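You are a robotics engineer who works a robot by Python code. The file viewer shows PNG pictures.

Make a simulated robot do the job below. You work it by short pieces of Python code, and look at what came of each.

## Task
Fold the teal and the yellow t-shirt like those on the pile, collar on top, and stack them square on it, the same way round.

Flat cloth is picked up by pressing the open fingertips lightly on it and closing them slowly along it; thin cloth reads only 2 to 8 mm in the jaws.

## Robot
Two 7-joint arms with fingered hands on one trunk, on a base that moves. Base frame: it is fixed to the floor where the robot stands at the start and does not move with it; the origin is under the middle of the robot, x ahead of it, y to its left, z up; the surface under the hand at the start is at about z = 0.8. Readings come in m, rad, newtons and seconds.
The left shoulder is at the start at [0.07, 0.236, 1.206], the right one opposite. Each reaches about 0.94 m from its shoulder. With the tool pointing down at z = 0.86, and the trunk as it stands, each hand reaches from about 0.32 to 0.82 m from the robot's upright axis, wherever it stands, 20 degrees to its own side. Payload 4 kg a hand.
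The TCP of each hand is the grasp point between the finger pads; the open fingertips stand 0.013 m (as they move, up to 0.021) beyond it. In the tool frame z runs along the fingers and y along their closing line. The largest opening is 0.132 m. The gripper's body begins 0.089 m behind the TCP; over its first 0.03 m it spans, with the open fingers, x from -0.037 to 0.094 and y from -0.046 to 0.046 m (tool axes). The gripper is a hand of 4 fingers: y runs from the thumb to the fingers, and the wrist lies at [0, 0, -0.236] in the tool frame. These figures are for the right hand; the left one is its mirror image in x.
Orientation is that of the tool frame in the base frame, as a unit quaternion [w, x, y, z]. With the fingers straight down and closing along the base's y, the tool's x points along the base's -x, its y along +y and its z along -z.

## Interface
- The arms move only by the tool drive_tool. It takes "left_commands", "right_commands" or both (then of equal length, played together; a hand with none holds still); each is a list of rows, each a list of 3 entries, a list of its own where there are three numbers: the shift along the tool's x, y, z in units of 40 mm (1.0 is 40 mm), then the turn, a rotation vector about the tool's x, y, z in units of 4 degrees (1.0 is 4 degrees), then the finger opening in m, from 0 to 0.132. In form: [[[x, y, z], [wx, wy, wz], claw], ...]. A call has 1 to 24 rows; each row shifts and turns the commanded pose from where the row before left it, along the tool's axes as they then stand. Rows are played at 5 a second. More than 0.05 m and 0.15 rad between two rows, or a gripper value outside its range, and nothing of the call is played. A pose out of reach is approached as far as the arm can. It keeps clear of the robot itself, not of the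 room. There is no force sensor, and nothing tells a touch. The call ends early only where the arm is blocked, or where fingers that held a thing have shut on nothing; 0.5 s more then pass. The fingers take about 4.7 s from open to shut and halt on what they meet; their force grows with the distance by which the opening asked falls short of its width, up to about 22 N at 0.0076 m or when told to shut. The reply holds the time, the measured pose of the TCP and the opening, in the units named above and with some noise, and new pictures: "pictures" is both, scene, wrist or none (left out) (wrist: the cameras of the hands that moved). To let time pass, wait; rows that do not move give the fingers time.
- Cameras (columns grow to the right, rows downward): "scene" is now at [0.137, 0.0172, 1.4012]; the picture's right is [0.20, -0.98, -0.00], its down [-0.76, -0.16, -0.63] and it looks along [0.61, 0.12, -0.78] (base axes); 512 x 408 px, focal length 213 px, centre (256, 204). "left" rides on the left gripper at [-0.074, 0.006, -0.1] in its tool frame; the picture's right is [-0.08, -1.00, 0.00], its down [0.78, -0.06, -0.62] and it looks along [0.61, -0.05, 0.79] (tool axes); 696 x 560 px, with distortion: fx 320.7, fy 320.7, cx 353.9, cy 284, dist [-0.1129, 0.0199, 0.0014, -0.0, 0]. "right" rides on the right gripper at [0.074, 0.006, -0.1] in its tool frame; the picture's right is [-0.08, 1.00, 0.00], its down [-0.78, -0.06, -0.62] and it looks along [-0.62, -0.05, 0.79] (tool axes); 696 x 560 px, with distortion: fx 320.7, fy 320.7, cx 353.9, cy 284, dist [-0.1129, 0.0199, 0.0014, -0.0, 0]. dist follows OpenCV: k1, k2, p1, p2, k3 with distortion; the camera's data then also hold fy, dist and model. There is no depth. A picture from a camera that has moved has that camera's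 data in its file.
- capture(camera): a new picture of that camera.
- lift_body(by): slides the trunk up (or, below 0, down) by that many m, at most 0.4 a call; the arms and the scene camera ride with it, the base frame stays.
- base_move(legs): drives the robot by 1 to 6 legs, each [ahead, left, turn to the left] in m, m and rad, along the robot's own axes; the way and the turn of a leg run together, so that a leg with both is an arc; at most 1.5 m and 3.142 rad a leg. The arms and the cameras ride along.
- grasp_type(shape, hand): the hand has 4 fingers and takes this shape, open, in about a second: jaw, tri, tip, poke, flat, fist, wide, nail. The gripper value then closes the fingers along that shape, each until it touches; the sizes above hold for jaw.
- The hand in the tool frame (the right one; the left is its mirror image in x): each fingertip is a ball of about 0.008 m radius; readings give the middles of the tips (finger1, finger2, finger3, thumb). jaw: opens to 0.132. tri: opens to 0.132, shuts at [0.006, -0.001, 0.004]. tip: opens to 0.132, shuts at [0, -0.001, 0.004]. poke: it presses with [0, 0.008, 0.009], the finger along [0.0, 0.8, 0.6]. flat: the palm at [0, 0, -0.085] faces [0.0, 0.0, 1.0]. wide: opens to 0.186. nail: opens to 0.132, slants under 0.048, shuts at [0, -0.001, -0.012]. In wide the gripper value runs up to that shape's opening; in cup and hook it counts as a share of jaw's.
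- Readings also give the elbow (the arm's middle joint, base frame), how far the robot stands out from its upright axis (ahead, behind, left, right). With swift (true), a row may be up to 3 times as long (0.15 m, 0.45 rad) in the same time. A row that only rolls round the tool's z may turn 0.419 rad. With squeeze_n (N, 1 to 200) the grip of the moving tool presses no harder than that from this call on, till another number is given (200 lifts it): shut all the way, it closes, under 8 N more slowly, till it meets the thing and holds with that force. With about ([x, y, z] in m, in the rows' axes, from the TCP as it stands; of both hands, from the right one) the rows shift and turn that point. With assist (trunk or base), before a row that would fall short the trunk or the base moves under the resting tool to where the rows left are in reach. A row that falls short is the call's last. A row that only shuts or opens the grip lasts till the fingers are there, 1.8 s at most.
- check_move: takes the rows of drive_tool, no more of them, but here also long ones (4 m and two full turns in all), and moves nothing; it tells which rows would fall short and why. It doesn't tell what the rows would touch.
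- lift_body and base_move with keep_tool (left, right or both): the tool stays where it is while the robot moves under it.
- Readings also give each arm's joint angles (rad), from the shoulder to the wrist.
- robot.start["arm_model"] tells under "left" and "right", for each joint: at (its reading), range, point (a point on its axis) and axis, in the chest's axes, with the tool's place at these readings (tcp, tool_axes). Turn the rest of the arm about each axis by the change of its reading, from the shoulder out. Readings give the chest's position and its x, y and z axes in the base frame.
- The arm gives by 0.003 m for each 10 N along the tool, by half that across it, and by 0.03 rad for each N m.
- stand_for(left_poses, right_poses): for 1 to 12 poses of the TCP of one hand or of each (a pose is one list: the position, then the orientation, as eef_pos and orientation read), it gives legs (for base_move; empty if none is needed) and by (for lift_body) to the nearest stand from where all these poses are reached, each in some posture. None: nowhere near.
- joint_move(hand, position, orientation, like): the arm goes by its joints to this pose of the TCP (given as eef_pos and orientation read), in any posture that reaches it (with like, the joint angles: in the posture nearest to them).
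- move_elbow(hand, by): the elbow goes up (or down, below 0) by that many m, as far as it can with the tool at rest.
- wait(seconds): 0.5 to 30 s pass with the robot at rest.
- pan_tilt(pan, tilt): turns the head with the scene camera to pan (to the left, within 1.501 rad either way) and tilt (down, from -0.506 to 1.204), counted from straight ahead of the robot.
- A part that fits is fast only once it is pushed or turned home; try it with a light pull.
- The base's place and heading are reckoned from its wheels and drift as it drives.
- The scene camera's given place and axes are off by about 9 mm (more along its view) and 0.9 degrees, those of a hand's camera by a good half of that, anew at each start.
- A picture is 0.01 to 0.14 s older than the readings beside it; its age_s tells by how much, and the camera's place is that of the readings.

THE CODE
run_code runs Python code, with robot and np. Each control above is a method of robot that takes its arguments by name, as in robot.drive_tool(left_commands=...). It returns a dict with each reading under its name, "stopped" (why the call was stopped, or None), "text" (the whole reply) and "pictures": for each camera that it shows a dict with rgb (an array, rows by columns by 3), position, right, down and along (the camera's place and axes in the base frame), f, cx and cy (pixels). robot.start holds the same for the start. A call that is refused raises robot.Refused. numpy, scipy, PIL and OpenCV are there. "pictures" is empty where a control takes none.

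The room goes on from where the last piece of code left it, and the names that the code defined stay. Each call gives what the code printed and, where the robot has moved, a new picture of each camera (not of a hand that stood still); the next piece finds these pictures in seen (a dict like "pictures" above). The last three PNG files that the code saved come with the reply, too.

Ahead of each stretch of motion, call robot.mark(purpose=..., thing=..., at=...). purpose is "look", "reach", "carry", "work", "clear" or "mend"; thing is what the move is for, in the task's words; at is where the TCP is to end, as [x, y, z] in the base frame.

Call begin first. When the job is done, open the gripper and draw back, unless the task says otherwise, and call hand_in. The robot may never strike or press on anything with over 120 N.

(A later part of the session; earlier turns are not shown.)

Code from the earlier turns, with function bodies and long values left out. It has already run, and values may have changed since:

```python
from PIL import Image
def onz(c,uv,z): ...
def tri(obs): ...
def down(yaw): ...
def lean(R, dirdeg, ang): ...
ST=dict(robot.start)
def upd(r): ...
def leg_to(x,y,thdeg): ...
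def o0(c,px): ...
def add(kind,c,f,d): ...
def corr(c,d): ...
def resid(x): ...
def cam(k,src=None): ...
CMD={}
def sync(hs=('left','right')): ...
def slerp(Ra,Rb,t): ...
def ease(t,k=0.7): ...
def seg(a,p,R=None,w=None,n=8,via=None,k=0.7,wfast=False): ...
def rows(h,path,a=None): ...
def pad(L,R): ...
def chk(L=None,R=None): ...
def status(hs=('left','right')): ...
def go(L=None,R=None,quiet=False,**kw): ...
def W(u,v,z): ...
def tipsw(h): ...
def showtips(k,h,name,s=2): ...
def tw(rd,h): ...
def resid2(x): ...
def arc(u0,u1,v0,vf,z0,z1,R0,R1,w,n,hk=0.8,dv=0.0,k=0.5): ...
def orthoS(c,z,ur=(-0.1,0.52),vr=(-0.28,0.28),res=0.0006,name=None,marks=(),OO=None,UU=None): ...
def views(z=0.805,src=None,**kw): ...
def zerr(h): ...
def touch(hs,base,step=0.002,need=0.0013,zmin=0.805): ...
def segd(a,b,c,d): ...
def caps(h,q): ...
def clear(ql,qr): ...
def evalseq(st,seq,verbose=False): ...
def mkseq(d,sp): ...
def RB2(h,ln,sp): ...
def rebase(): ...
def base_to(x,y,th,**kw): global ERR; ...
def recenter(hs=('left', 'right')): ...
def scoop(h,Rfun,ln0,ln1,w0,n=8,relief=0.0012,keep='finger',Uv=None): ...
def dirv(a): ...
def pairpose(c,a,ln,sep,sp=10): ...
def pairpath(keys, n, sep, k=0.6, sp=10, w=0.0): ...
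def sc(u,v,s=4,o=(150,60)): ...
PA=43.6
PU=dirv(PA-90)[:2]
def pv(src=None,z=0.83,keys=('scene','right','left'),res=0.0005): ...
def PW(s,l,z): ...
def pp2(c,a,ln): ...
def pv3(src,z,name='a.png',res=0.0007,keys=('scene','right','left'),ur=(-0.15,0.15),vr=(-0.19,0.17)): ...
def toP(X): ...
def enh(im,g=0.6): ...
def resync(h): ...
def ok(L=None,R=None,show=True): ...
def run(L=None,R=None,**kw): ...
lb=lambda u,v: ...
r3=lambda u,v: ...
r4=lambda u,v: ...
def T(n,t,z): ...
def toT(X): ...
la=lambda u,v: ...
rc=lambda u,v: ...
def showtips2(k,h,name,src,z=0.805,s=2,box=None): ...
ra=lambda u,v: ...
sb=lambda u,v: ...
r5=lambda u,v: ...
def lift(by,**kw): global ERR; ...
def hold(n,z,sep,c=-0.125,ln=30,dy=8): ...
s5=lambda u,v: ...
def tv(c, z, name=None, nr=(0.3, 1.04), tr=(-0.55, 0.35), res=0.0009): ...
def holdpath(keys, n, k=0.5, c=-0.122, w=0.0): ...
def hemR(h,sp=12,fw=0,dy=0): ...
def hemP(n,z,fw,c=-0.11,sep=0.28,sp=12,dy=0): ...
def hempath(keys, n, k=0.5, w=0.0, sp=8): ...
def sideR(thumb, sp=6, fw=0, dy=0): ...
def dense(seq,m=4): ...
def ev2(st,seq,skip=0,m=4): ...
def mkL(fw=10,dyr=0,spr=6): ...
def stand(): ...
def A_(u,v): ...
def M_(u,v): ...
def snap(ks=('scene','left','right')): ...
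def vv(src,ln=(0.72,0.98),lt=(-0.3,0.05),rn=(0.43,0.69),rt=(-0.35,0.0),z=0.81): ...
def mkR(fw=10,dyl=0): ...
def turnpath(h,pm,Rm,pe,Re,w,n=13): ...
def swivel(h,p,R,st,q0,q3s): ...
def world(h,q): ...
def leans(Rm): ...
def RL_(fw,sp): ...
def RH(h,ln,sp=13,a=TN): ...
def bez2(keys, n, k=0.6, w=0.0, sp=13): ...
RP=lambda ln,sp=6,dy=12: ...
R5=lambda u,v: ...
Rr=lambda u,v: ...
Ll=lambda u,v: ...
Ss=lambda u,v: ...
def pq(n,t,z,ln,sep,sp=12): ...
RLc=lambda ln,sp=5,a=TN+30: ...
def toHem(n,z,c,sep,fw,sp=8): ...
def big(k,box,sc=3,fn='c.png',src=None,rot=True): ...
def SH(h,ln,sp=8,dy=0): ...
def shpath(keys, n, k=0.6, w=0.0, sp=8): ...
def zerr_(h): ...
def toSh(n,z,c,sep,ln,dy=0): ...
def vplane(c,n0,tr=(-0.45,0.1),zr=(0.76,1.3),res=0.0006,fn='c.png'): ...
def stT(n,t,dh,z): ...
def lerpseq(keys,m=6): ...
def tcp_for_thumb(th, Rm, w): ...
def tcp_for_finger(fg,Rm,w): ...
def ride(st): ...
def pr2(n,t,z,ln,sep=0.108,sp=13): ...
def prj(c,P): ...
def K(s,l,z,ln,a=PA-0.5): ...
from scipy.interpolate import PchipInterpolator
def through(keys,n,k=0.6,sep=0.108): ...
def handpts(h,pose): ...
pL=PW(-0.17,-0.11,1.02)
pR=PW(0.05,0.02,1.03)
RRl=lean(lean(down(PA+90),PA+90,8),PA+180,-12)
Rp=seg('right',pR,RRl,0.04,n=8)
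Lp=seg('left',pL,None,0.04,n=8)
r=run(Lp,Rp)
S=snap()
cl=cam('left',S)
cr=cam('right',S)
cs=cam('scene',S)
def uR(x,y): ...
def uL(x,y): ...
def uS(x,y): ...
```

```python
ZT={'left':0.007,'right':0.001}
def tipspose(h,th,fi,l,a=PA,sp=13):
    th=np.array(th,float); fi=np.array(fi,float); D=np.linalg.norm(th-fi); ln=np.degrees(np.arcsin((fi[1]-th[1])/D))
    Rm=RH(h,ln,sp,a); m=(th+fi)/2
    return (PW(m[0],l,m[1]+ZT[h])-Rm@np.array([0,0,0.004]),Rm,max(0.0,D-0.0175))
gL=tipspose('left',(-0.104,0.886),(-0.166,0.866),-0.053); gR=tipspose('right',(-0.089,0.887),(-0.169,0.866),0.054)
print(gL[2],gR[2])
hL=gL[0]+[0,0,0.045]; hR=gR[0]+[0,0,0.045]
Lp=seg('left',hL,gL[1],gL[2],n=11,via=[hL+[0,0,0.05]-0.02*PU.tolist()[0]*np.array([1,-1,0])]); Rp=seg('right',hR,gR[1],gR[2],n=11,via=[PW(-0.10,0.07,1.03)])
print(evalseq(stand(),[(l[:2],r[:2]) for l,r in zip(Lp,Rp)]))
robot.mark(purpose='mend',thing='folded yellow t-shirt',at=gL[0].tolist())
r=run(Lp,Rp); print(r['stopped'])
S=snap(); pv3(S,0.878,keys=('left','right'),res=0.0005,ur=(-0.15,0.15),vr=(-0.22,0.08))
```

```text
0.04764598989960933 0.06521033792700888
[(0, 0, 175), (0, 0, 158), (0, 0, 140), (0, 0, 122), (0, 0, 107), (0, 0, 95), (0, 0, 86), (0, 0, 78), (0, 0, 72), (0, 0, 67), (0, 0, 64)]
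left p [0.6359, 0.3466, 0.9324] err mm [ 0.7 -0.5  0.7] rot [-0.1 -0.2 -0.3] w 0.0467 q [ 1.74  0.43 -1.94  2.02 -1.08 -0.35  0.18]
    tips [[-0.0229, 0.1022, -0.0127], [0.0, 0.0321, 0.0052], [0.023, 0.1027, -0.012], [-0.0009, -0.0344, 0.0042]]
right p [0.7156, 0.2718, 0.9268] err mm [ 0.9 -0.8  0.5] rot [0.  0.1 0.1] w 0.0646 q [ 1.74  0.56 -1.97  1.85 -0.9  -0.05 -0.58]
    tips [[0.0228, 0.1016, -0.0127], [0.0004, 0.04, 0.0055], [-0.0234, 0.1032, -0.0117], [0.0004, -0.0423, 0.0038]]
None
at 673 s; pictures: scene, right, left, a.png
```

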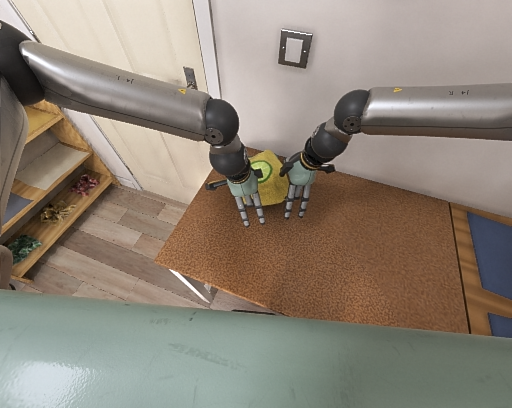

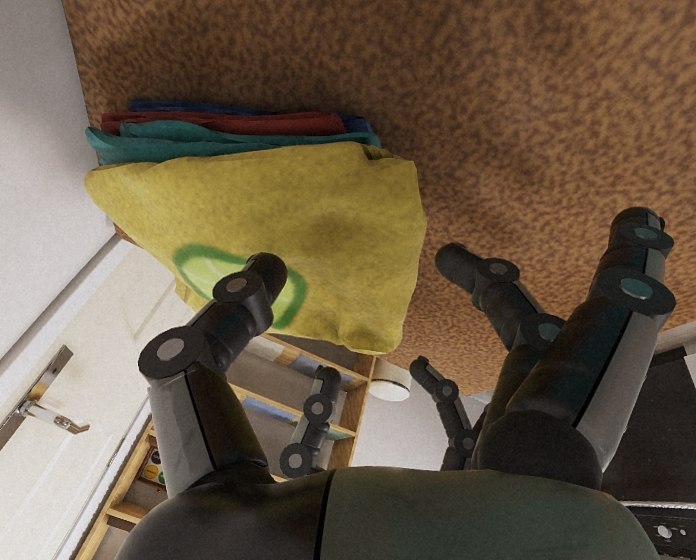

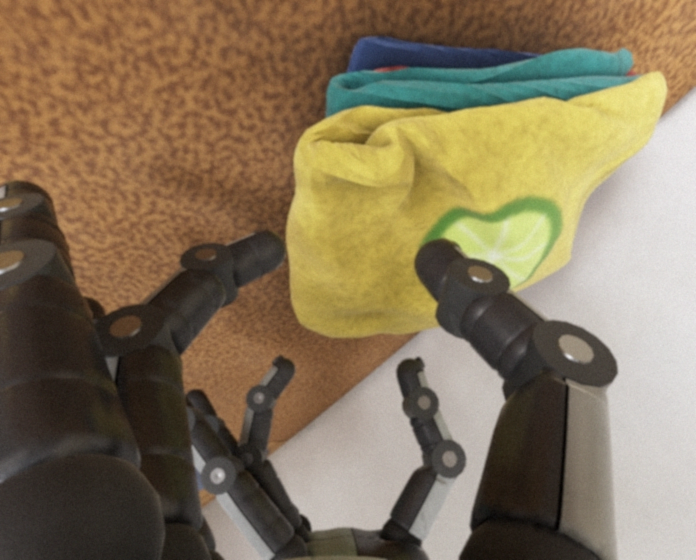

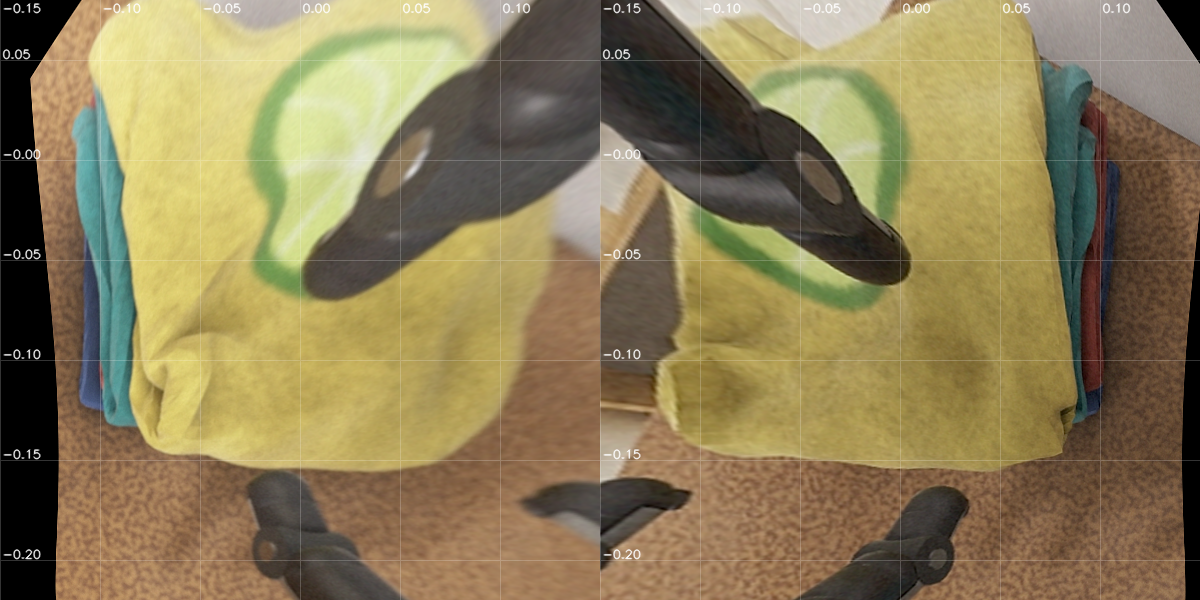

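```python
Lp=seg('left',gL[0],n=5); Rp=seg('right',gR[0],n=5)
r=run(Lp,Rp); print(r['stopped'])
print(np.round([toP(x) for x in tw(ST,'left')],3),np.round([toP(x) for x in tw(ST,'right')],3))
```

```text
left p [0.6352, 0.3469, 0.8871] err mm [ 0.  -0.2  0.4] rot [-0.1 -0.1 -0.3] w 0.0467 q [ 1.66  0.41 -2.    1.97 -1.   -0.42  0.12]
    tips [[-0.0229, 0.1022, -0.0127], [0.0, 0.0321, 0.0052], [0.023, 0.1027, -0.012], [-0.0009, -0.0344, 0.0042]]
right p [0.7151, 0.2721, 0.8815] err mm [ 0.4 -0.5  0.2] rot [0.  0.1 0.1] w 0.0646 q [ 1.67  0.53 -2.04  1.8  -0.82 -0.1  -0.62]
    tips [[0.0228, 0.1016, -0.0127], [0.0004, 0.04, 0.0055], [-0.0234, 0.1032, -0.0117], [0.0004, -0.0423, 0.0038]]
None
[[-0.236 -0.079  0.863]
 [-0.165 -0.053  0.872]
 [-0.239 -0.035  0.872]
 [-0.102 -0.054  0.894]] [[-0.23   0.081  0.863]
 [-0.167  0.055  0.866]
 [-0.234  0.036  0.872]
 [-0.088  0.055  0.889]]
at 674 s; pictures: scene, right, left
```

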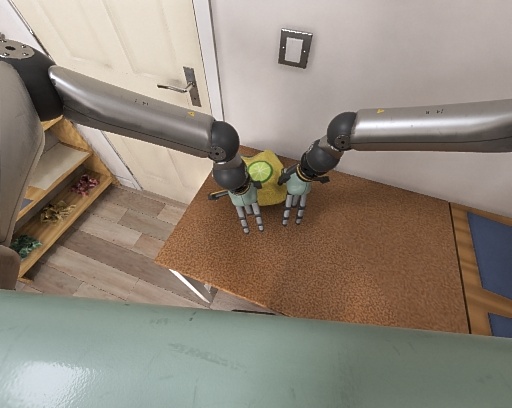

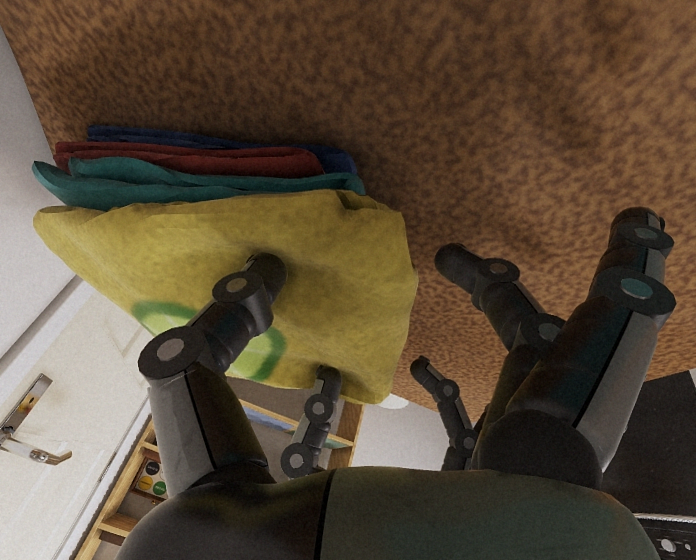

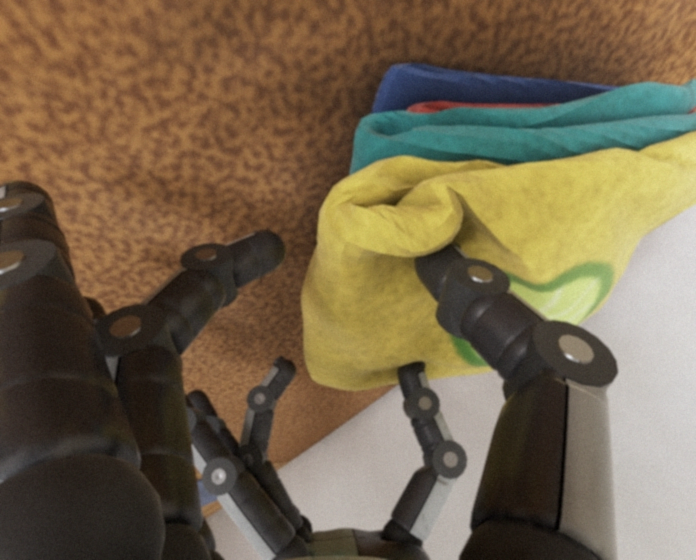

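```python
def tippath(h,TH,FI,l,n=12):
    fT=PchipInterpolator(np.linspace(0,1,len(TH)),np.array(TH),axis=0); fF=PchipInterpolator(np.linspace(0,1,len(FI)),np.array(FI),axis=0)
    out=[tipspose(h,fT(i/n),fF(i/n),l) for i in range(1,n+1)]
    out[-1]=(out[-1][0],out[-1][1],0.0); return out
Lp=tippath('left',[(-0.104,0.886),(-0.105,0.882),(-0.107,0.882),(-0.110,0.883)],[(-0.166,0.866),(-0.151,0.866),(-0.138,0.872),(-0.127,0.879)],-0.053)
Rp=tippath('right',[(-0.089,0.887),(-0.090,0.882),(-0.095,0.882),(-0.101,0.883)],[(-0.169,0.866),(-0.149,0.866),(-0.133,0.873),(-0.118,0.880)],0.054)
print([round(p[2],4) for p in Lp],[round(p[2],4) for p in Rp])
Lp+=[Lp[-1]]*3; Rp+=[Rp[-1]]*3
r=run(Lp,Rp); print(r['stopped'],toP(CMD['left'][0]),toP(CMD['right'][0]))
```

```text
[np.float64(0.0433), np.float64(0.039), np.float64(0.035), np.float64(0.0312), np.float64(0.0274), np.float64(0.0233), np.float64(0.0191), np.float64(0.0151), np.float64(0.0112), np.float64(0.0074), np.float64(0.0036), 0.0] [np.float64(0.0595), np.float64(0.0539), np.float64(0.0486), np.float64(0.0436), np.float64(0.0386), np.float64(0.033), np.float64(0.0272), np.float64(0.0216), np.float64(0.0161), np.float64(0.0106), np.float64(0.0052), 0.0]
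left p [0.6476, 0.358, 0.8928] err mm [ 0.2 -0.7  1. ] rot [ 0.3 -0.1 -0.4] w 0.0144 q [ 1.66  0.43 -1.97  1.89 -1.   -0.28  0.05]
    tips [[-0.0232, 0.0779, 0.0033], [0.0003, 0.0084, 0.0022], [0.023, 0.0778, 0.004], [0.0, -0.0126, 0.0029]]
right p [0.7293, 0.286, 0.8865] err mm [ 0.2 -0.3  0.2] rot [0.2 0.1 0.2] w 0.0133 q [ 1.68  0.46 -2.02  1.66 -0.88  0.05 -0.64]
    tips [[0.0228, 0.0779, 0.0035], [-0.0002, 0.0065, 0.0019], [-0.0238, 0.0783, 0.003], [-0.0002, -0.0141, 0.002]]
None [-0.119 -0.054  0.892] [-0.11   0.055  0.886]
at 678 s; pictures: scene, right, left
```

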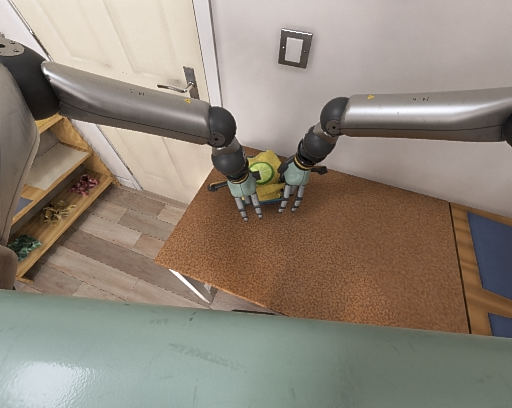

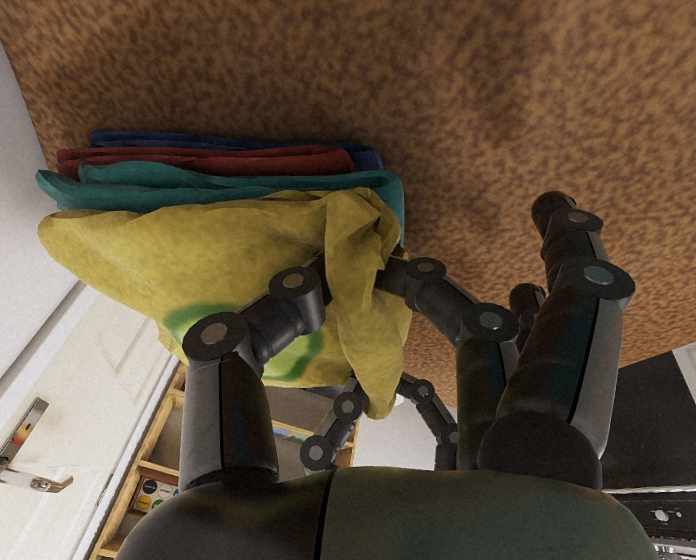

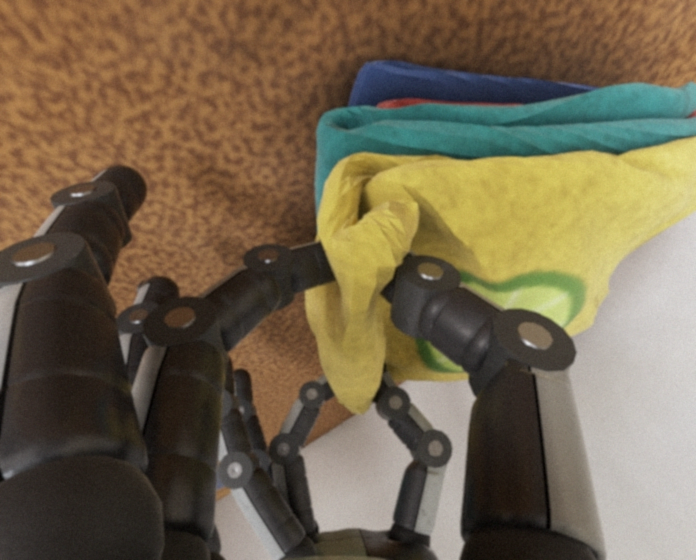

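```python
ds=dirv(PA)
Lp=seg('left',CMD['left'][0]+0.015*ds+[0,0,0.055],n=5,via=[CMD['left'][0]+[0,0,0.03]]); Rp=seg('right',CMD['right'][0]+0.012*ds+[0,0,0.055],n=5,via=[CMD['right'][0]+[0,0,0.03]])
r=run(Lp,Rp); print(r['stopped'])
S=snap(); pv3(S,0.872,keys=('scene','left','right'),res=0.0007,ur=(-0.15,0.15),vr=(-0.18,0.2))
```

```text
left p [0.6584, 0.3688, 0.9478] err mm [ 0.2 -0.2  1. ] rot [ 0.3 -0.1 -0.4] w 0.0144 q [ 1.76  0.46 -1.9   1.9  -1.08 -0.18  0.06]
    tips [[-0.0232, 0.0779, 0.0033], [0.0003, 0.0084, 0.0022], [0.023, 0.0778, 0.004], [0.0, -0.0126, 0.0029]]
right p [0.7383, 0.2946, 0.9418] err mm [0.5 0.1 0.5] rot [0.2 0.1 0.2] w 0.0133 q [ 1.76  0.46 -1.96  1.66 -0.96  0.13 -0.62]
    tips [[0.0228, 0.0779, 0.0035], [-0.0002, 0.0065, 0.0019], [-0.0238, 0.0783, 0.003], [-0.0002, -0.0141, 0.002]]
None
at 680 s; pictures: scene, right, left, a.png
```

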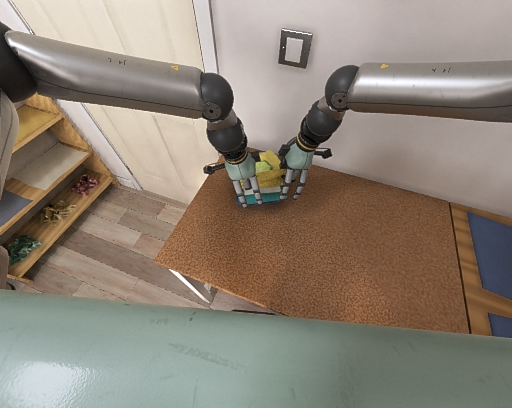

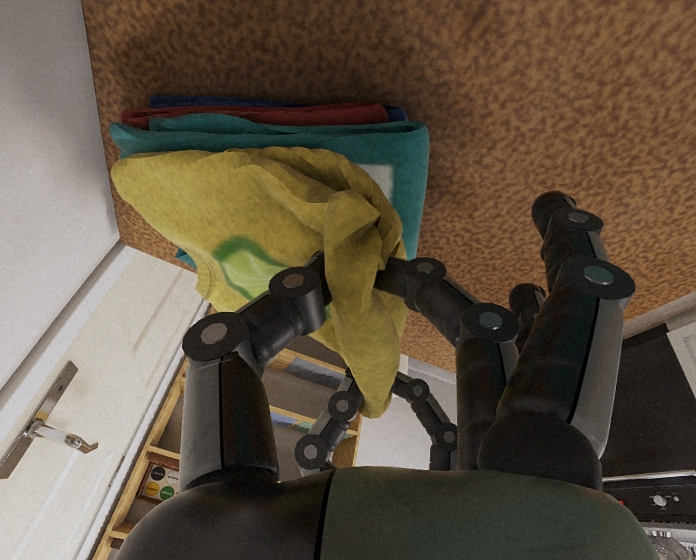

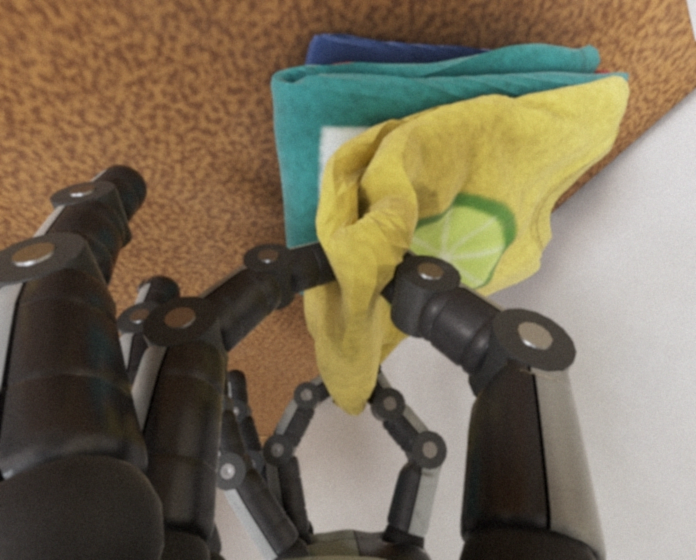

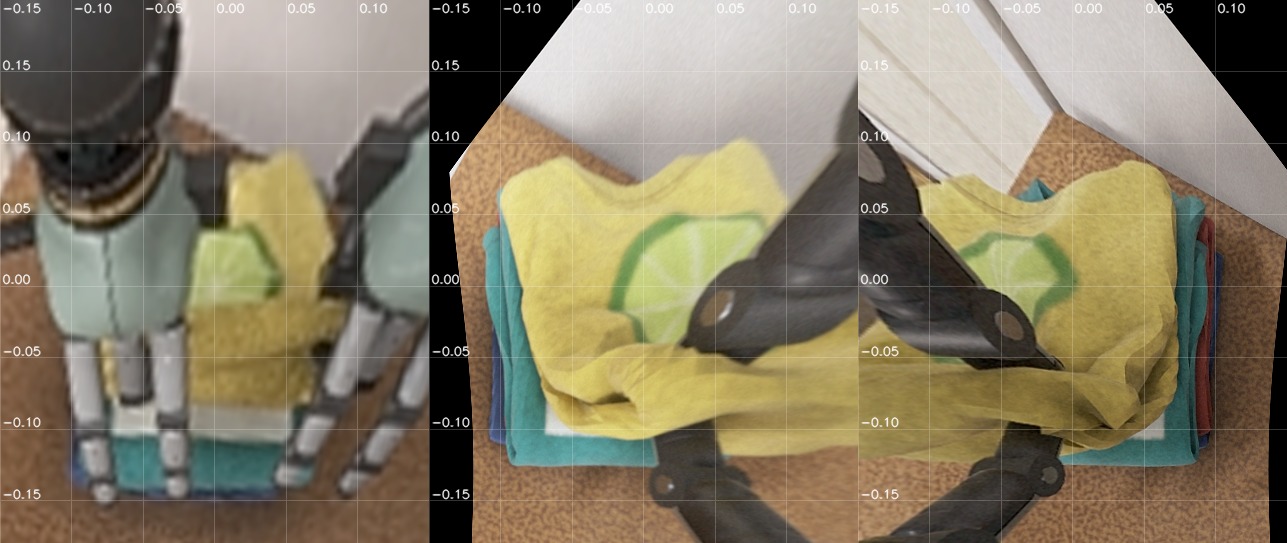

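```python
pp=pairpose(PW(0.075,0.0,1.108),PA-0.5,-20,0.108,13); pv=pairpose(PW(-0.055,0.0,1.04),PA-0.5,-15,0.108,13)
Lp=seg('left',pp['left'][0],pp['left'][1],0.0,n=12,via=[pv['left'][0]]); Rp=seg('right',pp['right'][0],pp['right'][1],0.0,n=12,via=[pv['right'][0]])
for k,(q,r_) in handpts('right',Rp[-1]).items(): print(k,toT(q),round(toT(q)[0]+r_,3))
r=run(Lp,Rp); print(r['stopped'])
S=snap(); cl=cam('left',S); cr=cam('right',S); cs=cam('scene',S)
big('scene',(215,70,310,215),7,'c.png',rot=False)
pv3(S,0.872,keys=('scene','left','right'),res=0.0007,ur=(-0.15,0.15),vr=(-0.18,0.2))
```

```text
cam [0.953 0.103 1.18 ] 0.981
thumbk [0.971 0.209 1.171] 0.985
thumbb [0.956 0.185 1.224] 0.974
body [0.912 0.155 1.225] 0.972
wrist [0.893 0.117 1.322] 0.953
tip [0.946 0.209 1.106] 0.954
left p [0.7892, 0.4919, 1.11] err mm [ 0.8 -1.3  0. ] rot [-0.2 -0.  -0.3] w 0.0141 q [ 1.98  0.35 -1.9   1.3  -1.14  0.18 -0.36]
    tips [[-0.0232, 0.0779, 0.0033], [0.0007, 0.007, 0.002], [0.0231, 0.0771, 0.0041], [0.0002, -0.0146, 0.0016]]
right p [0.8627, 0.4133, 1.1067] err mm [ 0.5 -1.   0.7] rot [-0.1  0.1  0.1] w 0.0129 q [ 1.93  0.13 -1.96  0.94 -1.04  0.47 -0.88]
    tips [[0.0228, 0.0779, 0.0035], [0.0003, 0.0059, 0.0016], [-0.0238, 0.0783, 0.003], [-0.0002, -0.0141, 0.002]]
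None
at 684 s; pictures: scene, right, left, c.png, a.png
```

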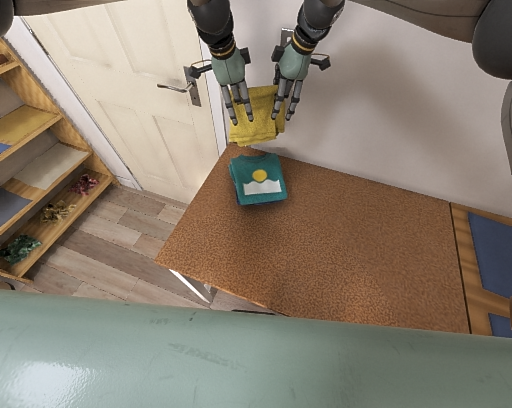

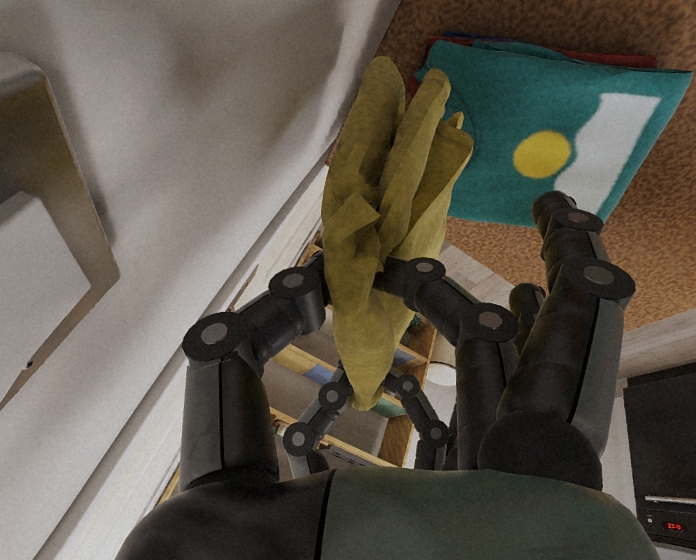

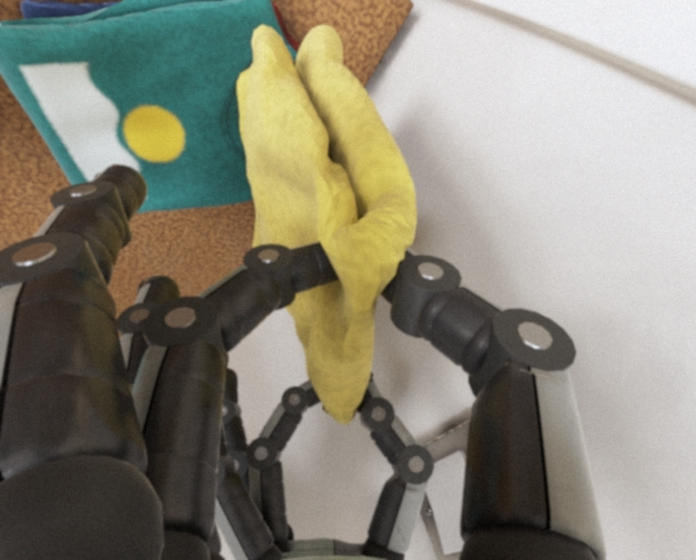

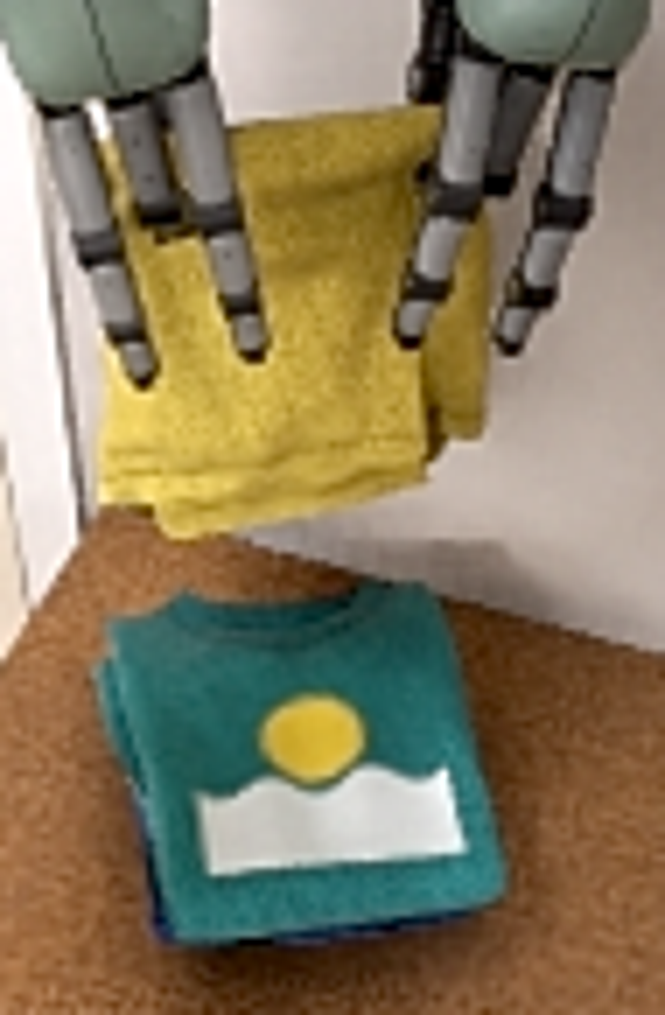

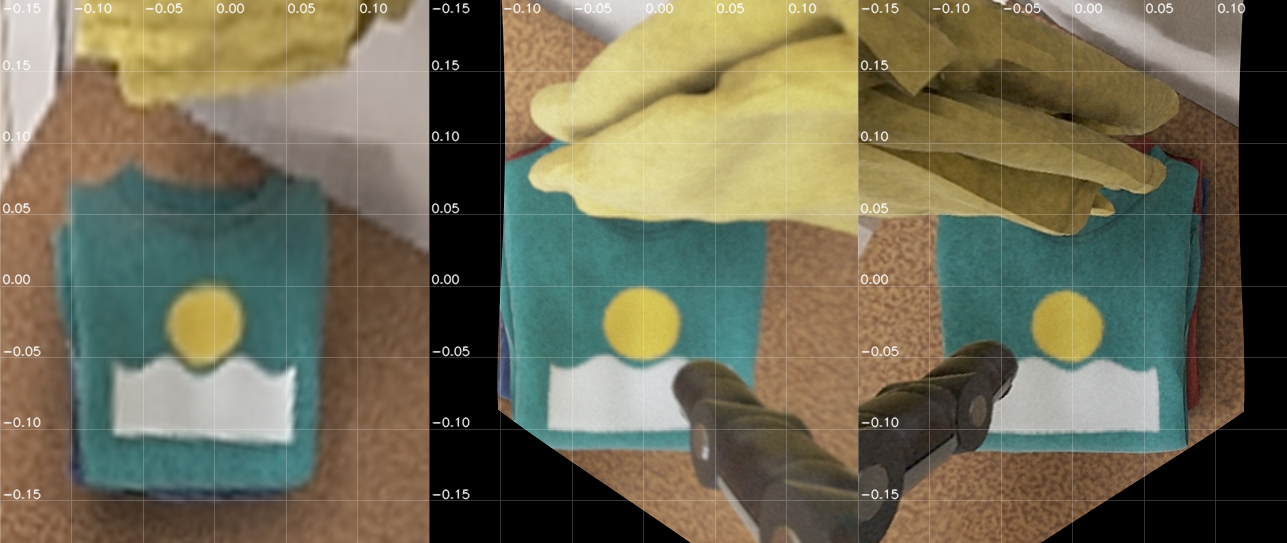

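```python
def uS2(x,y): return np.array([215+x/7-0.5,70+y/7-0.5])
for nm,obs in (('L shoulder',[(cs,uS2(103,503)),(cl,np.array([323,27]))]),
               ('L hem a',[(cs,uS2(103,503)),(cl,np.array([265,27]))]),
               ('L hem b',[(cs,uS2(165,535)),(cl,np.array([240,80]))]),
               ('R shoulder',[(cs,uS2(482,436)),(cr,np.array([382,58]))]),
               ('R hem a',[(cs,uS2(482,436)),(cr,np.array([437,70]))]),
               ('R hem b',[(cs,uS2(425,480)),(cr,np.array([459,114]))]),
               ('R hem c',[(cs,uS2(425,460)),(cr,np.array([473,142]))])):
    X,e=tri(obs); print(nm,toP(X),e)
for nm,c_,uv in (('L sh',cl,(323,27)),('R sh',cr,(382,58))):
    print(nm,[toP(onz(c_,np.array(uv),z)) for z in (0.92,0.935,0.95)])
```

```text
L shoulder [ 0.116 -0.091  0.914] [array([ 1.3, -0.6]), array([-1.7, -8.6])]
L hem a [ 0.072 -0.096  0.951] [array([ 0.5, -0.2]), array([-0.9, -3.7])]
L hem b [ 0.053 -0.066  0.945] [array([ 0.9, -0.5]), array([-2. , -5.5])]
R shoulder [0.102 0.098 0.949] [array([-1.4, -1. ]), array([ 5.9, -8.4])]
R hem a [0.066 0.092 0.973] [array([0.3, 0.2]), array([-1.2,  1.7])]
R hem b [0.051 0.062 0.962] [array([0.5, 0.3]), array([-1.9,  2.3])]
R hem c [0.038 0.056 0.986] [array([0.2, 0.2]), array([-1. ,  1.2])]
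L sh [array([ 0.116, -0.087,  0.92 ]), array([ 0.112, -0.09 ,  0.935]), array([ 0.108, -0.093,  0.95 ])]
R sh [array([0.114, 0.085, 0.92 ]), array([0.11 , 0.089, 0.935]), array([0.106, 0.093, 0.95 ])]
at 684 s; pictures: none, as the robot has not moved
```

```python
A_=PA-1.5
LB,RB=through([K(0.075,0.0,1.108,-20),K(0.073,-0.002,1.06,-24,A_),K(0.058,-0.003,1.025,-25,A_),K(0.025,-0.004,0.989,-21,A_),K(-0.02,-0.004,0.954,-13,A_),K(-0.052,-0.004,0.932,-7,A_),K(-0.072,-0.004,0.921,-3,A_)],17,k=0.6)
robot.mark(purpose='carry',thing='folded yellow t-shirt',at=PW(-0.085,-0.058,0.90).tolist())
r=run(LB,RB); print(r['stopped'])
S=snap(); cl=cam('left',S); cr=cam('right',S); cs=cam('scene',S)
pv3(S,0.882,keys=('scene','left','right'),res=0.0007,ur=(-0.15,0.15),vr=(-0.18,0.2))
```

```text
left p [0.6804, 0.3945, 0.9233] err mm [ 0.5 -0.8  0.3] rot [ 0.  -0.  -0.1] w 0.0137 q [ 1.7   0.44 -1.9   1.62 -1.05  0.08 -0.15]
    tips [[-0.0232, 0.0779, 0.0033], [-0.0009, 0.0082, 0.0012], [0.0231, 0.0771, 0.0041], [0.0003, -0.0124, 0.0018]]
right p [0.7525, 0.3146, 0.9196] err mm [ 0.2 -0.6  0.6] rot [ 0.3  0.  -0.1] w 0.011 q [ 1.71  0.33 -1.97  1.4  -1.02  0.29 -0.67]
    tips [[0.0228, 0.0779, 0.0035], [0.0001, 0.0078, 0.003], [-0.0238, 0.0783, 0.003], [-0.0002, -0.0141, 0.002]]
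None
at 689 s; pictures: scene, right, left, a.png
```

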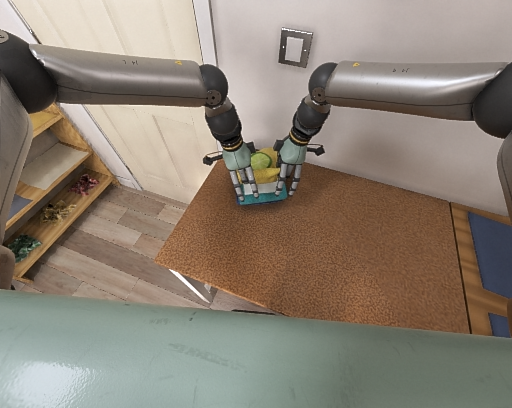

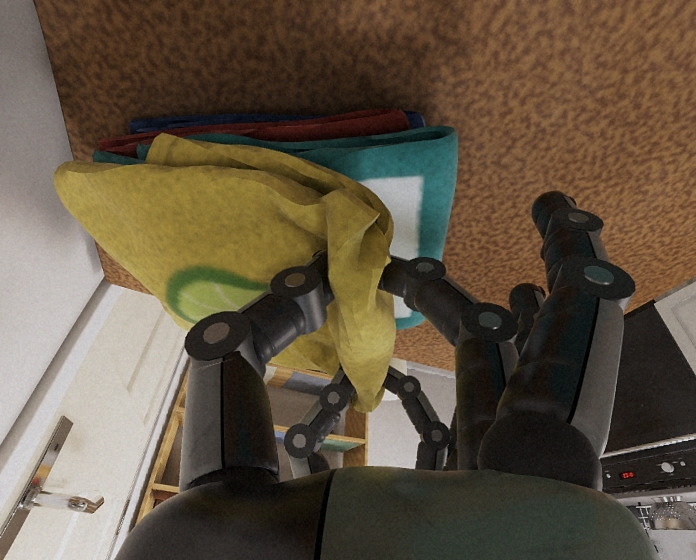

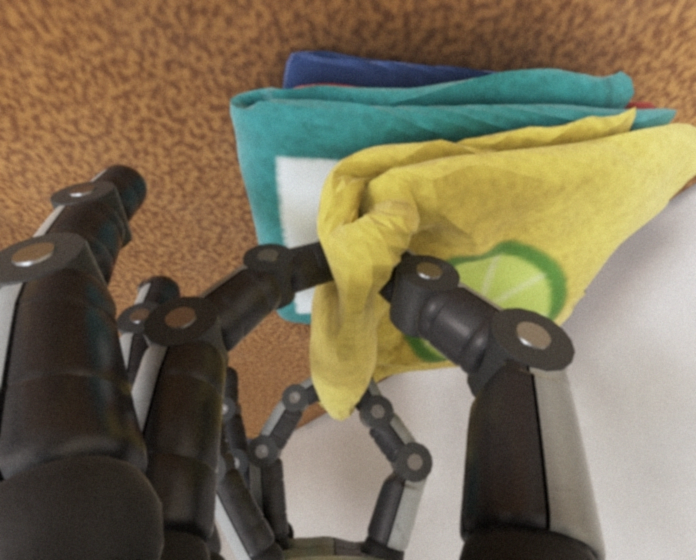

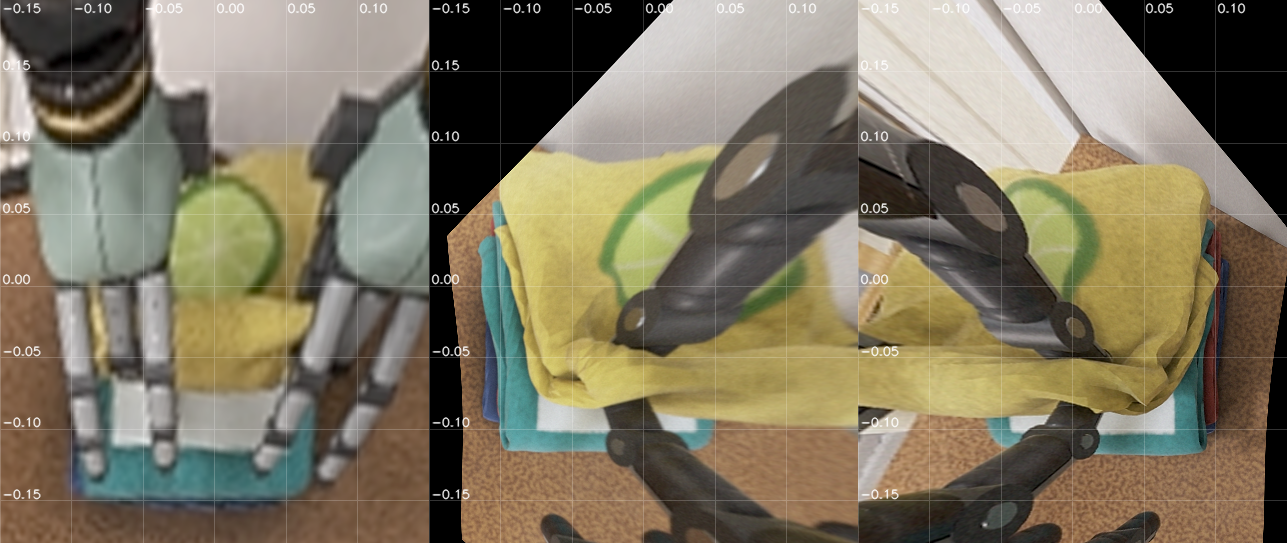

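```python
L0,R0=through([K(-0.072,-0.004,0.921,-3,A_),K(-0.083,-0.005,0.912,-3,A_),K(-0.083,-0.005,0.896,-4,A_)],5,k=0.6)
ds=dirv(PA); pl=L0[-1][0]; pr=R0[-1][0]
L1=seg(L0[-1],pl-0.016*ds+[0,0,0.003],None,0.04,n=6,k=0.0); R1=seg(R0[-1],pr-0.016*ds+[0,0,0.003],None,0.04,n=6,k=0.0)
pp=pairpose(PW(-0.10,-0.003,1.03),PA-0.5,-12,0.17,13)
L2=seg(L1[-1],pp['left'][0],pp['left'][1],0.04,n=9,via=[pl-0.018*ds+[0,0,0.07]]); R2=seg(R1[-1],pp['right'][0],pp['right'][1],0.04,n=9,via=[pr-0.018*ds+[0,0,0.07]])
r=run(L0,R0)
robot.mark(purpose='clear',thing='folded yellow t-shirt',at=pp['left'][0].tolist())
r=run(L1+L2,R1+R2); print(r['stopped'])
S=snap(); cl=cam('left',S); cr=cam('right',S); cs=cam('scene',S)
pv3(S,0.885,keys=('scene','left','right'),res=0.0007,ur=(-0.15,0.15),vr=(-0.18,0.2))
```

```text
left p [0.6719, 0.3875, 0.8982] err mm [ 0.7 -0.9  0.2] rot [-0.2  0.1 -0.1] w 0.0133 q [ 1.67  0.44 -1.94  1.66 -1.    0.02 -0.13]
    tips [[-0.0232, 0.0779, 0.0033], [-0.0009, 0.0082, 0.0012], [0.0231, 0.0771, 0.0041], [0.0003, -0.0124, 0.0018]]
right p [0.7437, 0.3076, 0.8949] err mm [ 0.1 -0.7  0.9] rot [ 0.1  0.1 -0.1] w 0.0114 q [ 1.68  0.35 -2.    1.45 -0.97  0.23 -0.65]
    tips [[0.0228, 0.0779, 0.0035], [0.0001, 0.0078, 0.003], [-0.0238, 0.0783, 0.003], [-0.0002, -0.0141, 0.002]]
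left p [0.6391, 0.3969, 1.0327] err mm [ 0.7 -0.4  0.7] rot [-0.  -0.  -0.1] w 0.0388 q [ 1.92  0.57 -1.83  1.97 -1.18  0.02  0.05]
    tips [[-0.0229, 0.1008, -0.0109], [0.0001, 0.0281, 0.0056], [0.0227, 0.102, -0.0123], [0.0005, -0.0292, 0.0036]]
right p [0.7555, 0.2725, 1.0293] err mm [ 0.9 -0.6  1.3] rot [ 0.   0.1 -0.2] w 0.0391 q [ 1.92  0.56 -1.9   1.74 -1.06  0.22 -0.6 ]
    tips [[0.0237, 0.1023, -0.0114], [0.0003, 0.0274, 0.005], [-0.0233, 0.1024, -0.0127], [0.0, -0.0296, 0.004]]
None
at 695 s; pictures: scene, right, left, a.png
```

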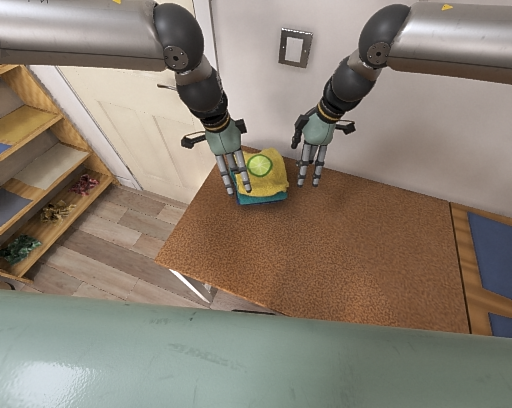

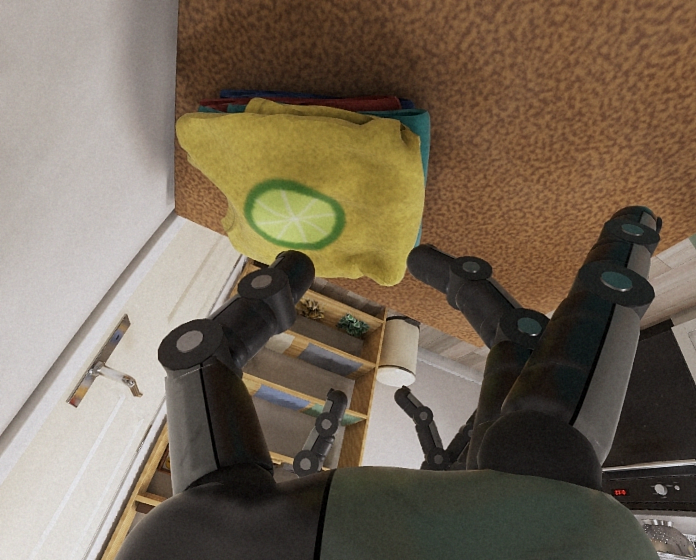

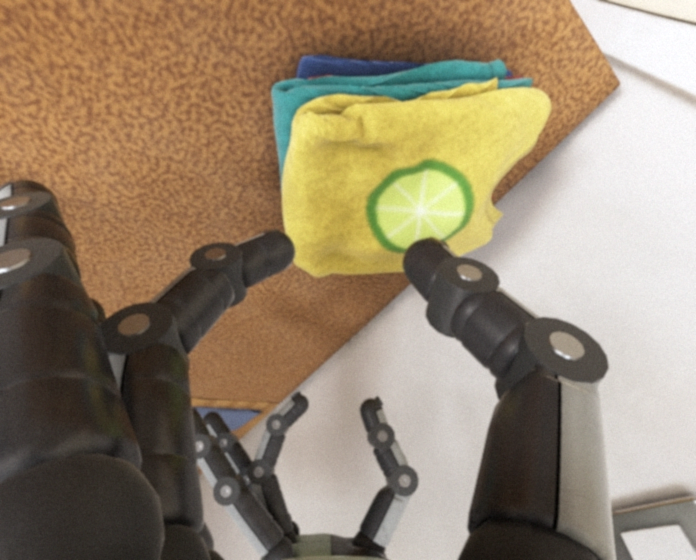

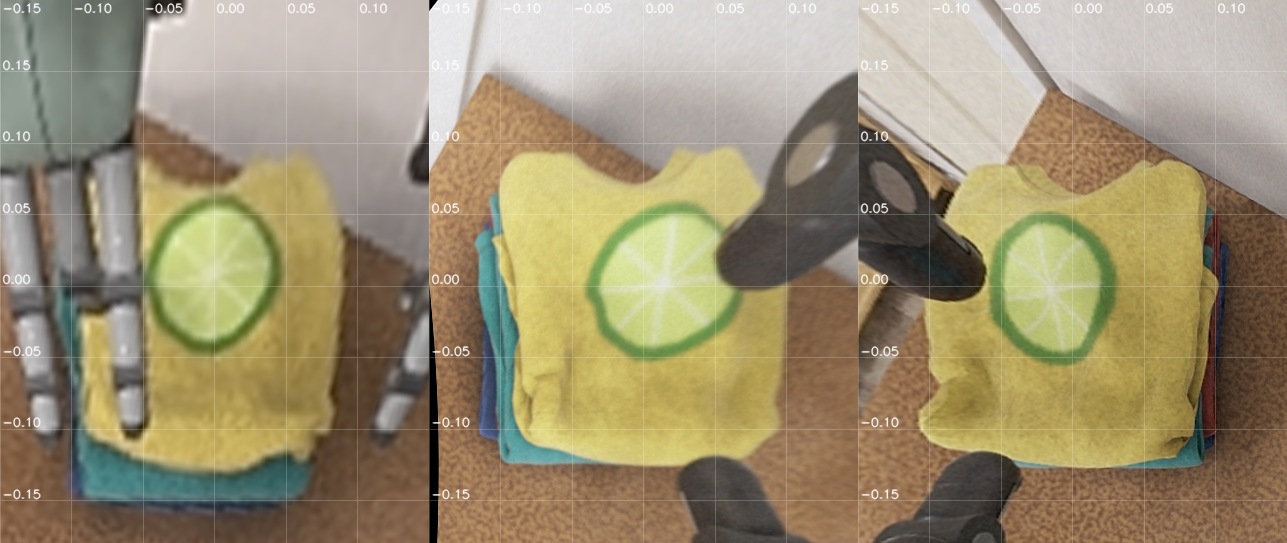

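```python
SA=S
Lp=seg('left',PW(-0.17,-0.21,1.07),None,0.06,n=8); Rp=seg('right',PW(-0.21,0.20,1.07),None,0.06,n=8)
print(evalseq(stand(),[(l[:2],r[:2]) for l,r in zip(Lp,Rp)]))
robot.mark(purpose='clear',thing='pile of t-shirts',at=Lp[-1][0].tolist())
r=run(Lp,Rp); print(r['stopped'])
S=snap()
cl0=cam('left',SA); cr0=cam('right',SA)
for nm,obs in (('print c',[(cl0,np.array([420,209.])),(cr0,np.array([293,217.]))]),
               ('L shoulder',[(cl0,np.array([545,92.])),(cr0,np.array([240,254.]))]),
               ('R shoulder',[(cl0,np.array([490,240.])),(cr0,np.array([180,120.]))]),
               ('R neck tip',[(cl0,np.array([501,214.])),(cr0,np.array([187,160.]))]),
               ('L near',[(cl0,np.array([298,110.])),(cr0,np.array([398,283.]))]),
               ('R near',[(cl0,np.array([310,274.])),(cr0,np.array([412,132.]))])):
    X,e=tri(obs); print(nm,toP(X),e)
big('scene',(205,10,335,220),5,'c.png',rot=False)
a=np.array(Image.fromarray(SA['left']['rgb']).crop((250,40,580,300)).resize((660,520),Image.BICUBIC)); b=np.array(Image.fromarray(SA['right']['rgb']).crop((140,60,470,320)).resize((660,520),Image.BICUBIC))
Image.fromarray(np.hstack([a,b])).save('a.png')
Image.fromarray(np.hstack([robot.start['pictures']['scene']['rgb'],S['scene']['rgb']])).resize((1536,612),Image.BICUBIC).save('b.png')
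```

```text
[(0, 0, 141), (0, 0, 169), (0, 0, 206), (0, 0, 246), (0, 0, 286), (0, 0, 322), (0, 0, 350), (0, 0, 351)]
left p [0.5034, 0.4359, 1.0706] err mm [ 0.3 -0.9  0.6] rot [ 0.1 -0.1 -0.1] w 0.0589 q [ 2.07  0.97 -1.79  2.38 -1.29  0.1   0.09]
    tips [[-0.0229, 0.1008, -0.0109], [-0.0007, 0.0386, 0.005], [0.0227, 0.102, -0.0123], [0.0, -0.0389, 0.0039]]
right p [0.7574, 0.1118, 1.0708] err mm [ 0.6 -0.5  0.8] rot [-0.   0.  -0.2] w 0.0589 q [ 2.09  1.01 -1.92  2.05 -1.21  0.29 -0.75]
    tips [[0.0237, 0.1023, -0.0114], [-0.0002, 0.0375, 0.0055], [-0.0233, 0.1024, -0.0127], [0.0004, -0.0389, 0.0041]]
None
print c [-0.009 -0.001  0.9  ] [array([-1.6, -0.4]), array([-1.5,  0.4])]
L shoulder [ 0.094 -0.093  0.869] [array([0.1, 0. ]), array([ 0.1, -0. ])]
R shoulder [0.105 0.076 0.865] [array([-6.9, -2.7]), array([-8.8,  3.6])]
R neck tip [0.109 0.038 0.867] [array([-2.1, -0.8]), array([-2.3,  0.9])]
L near [-0.108 -0.086  0.897] [array([-0.6, -0. ]), array([-0.4, -0. ])]
R near [-0.11   0.079  0.893] [array([-4.5,  0.3]), array([-6.6,  0. ])]
at 697 s; pictures: scene, right, left, c.png, a.png, b.png
```

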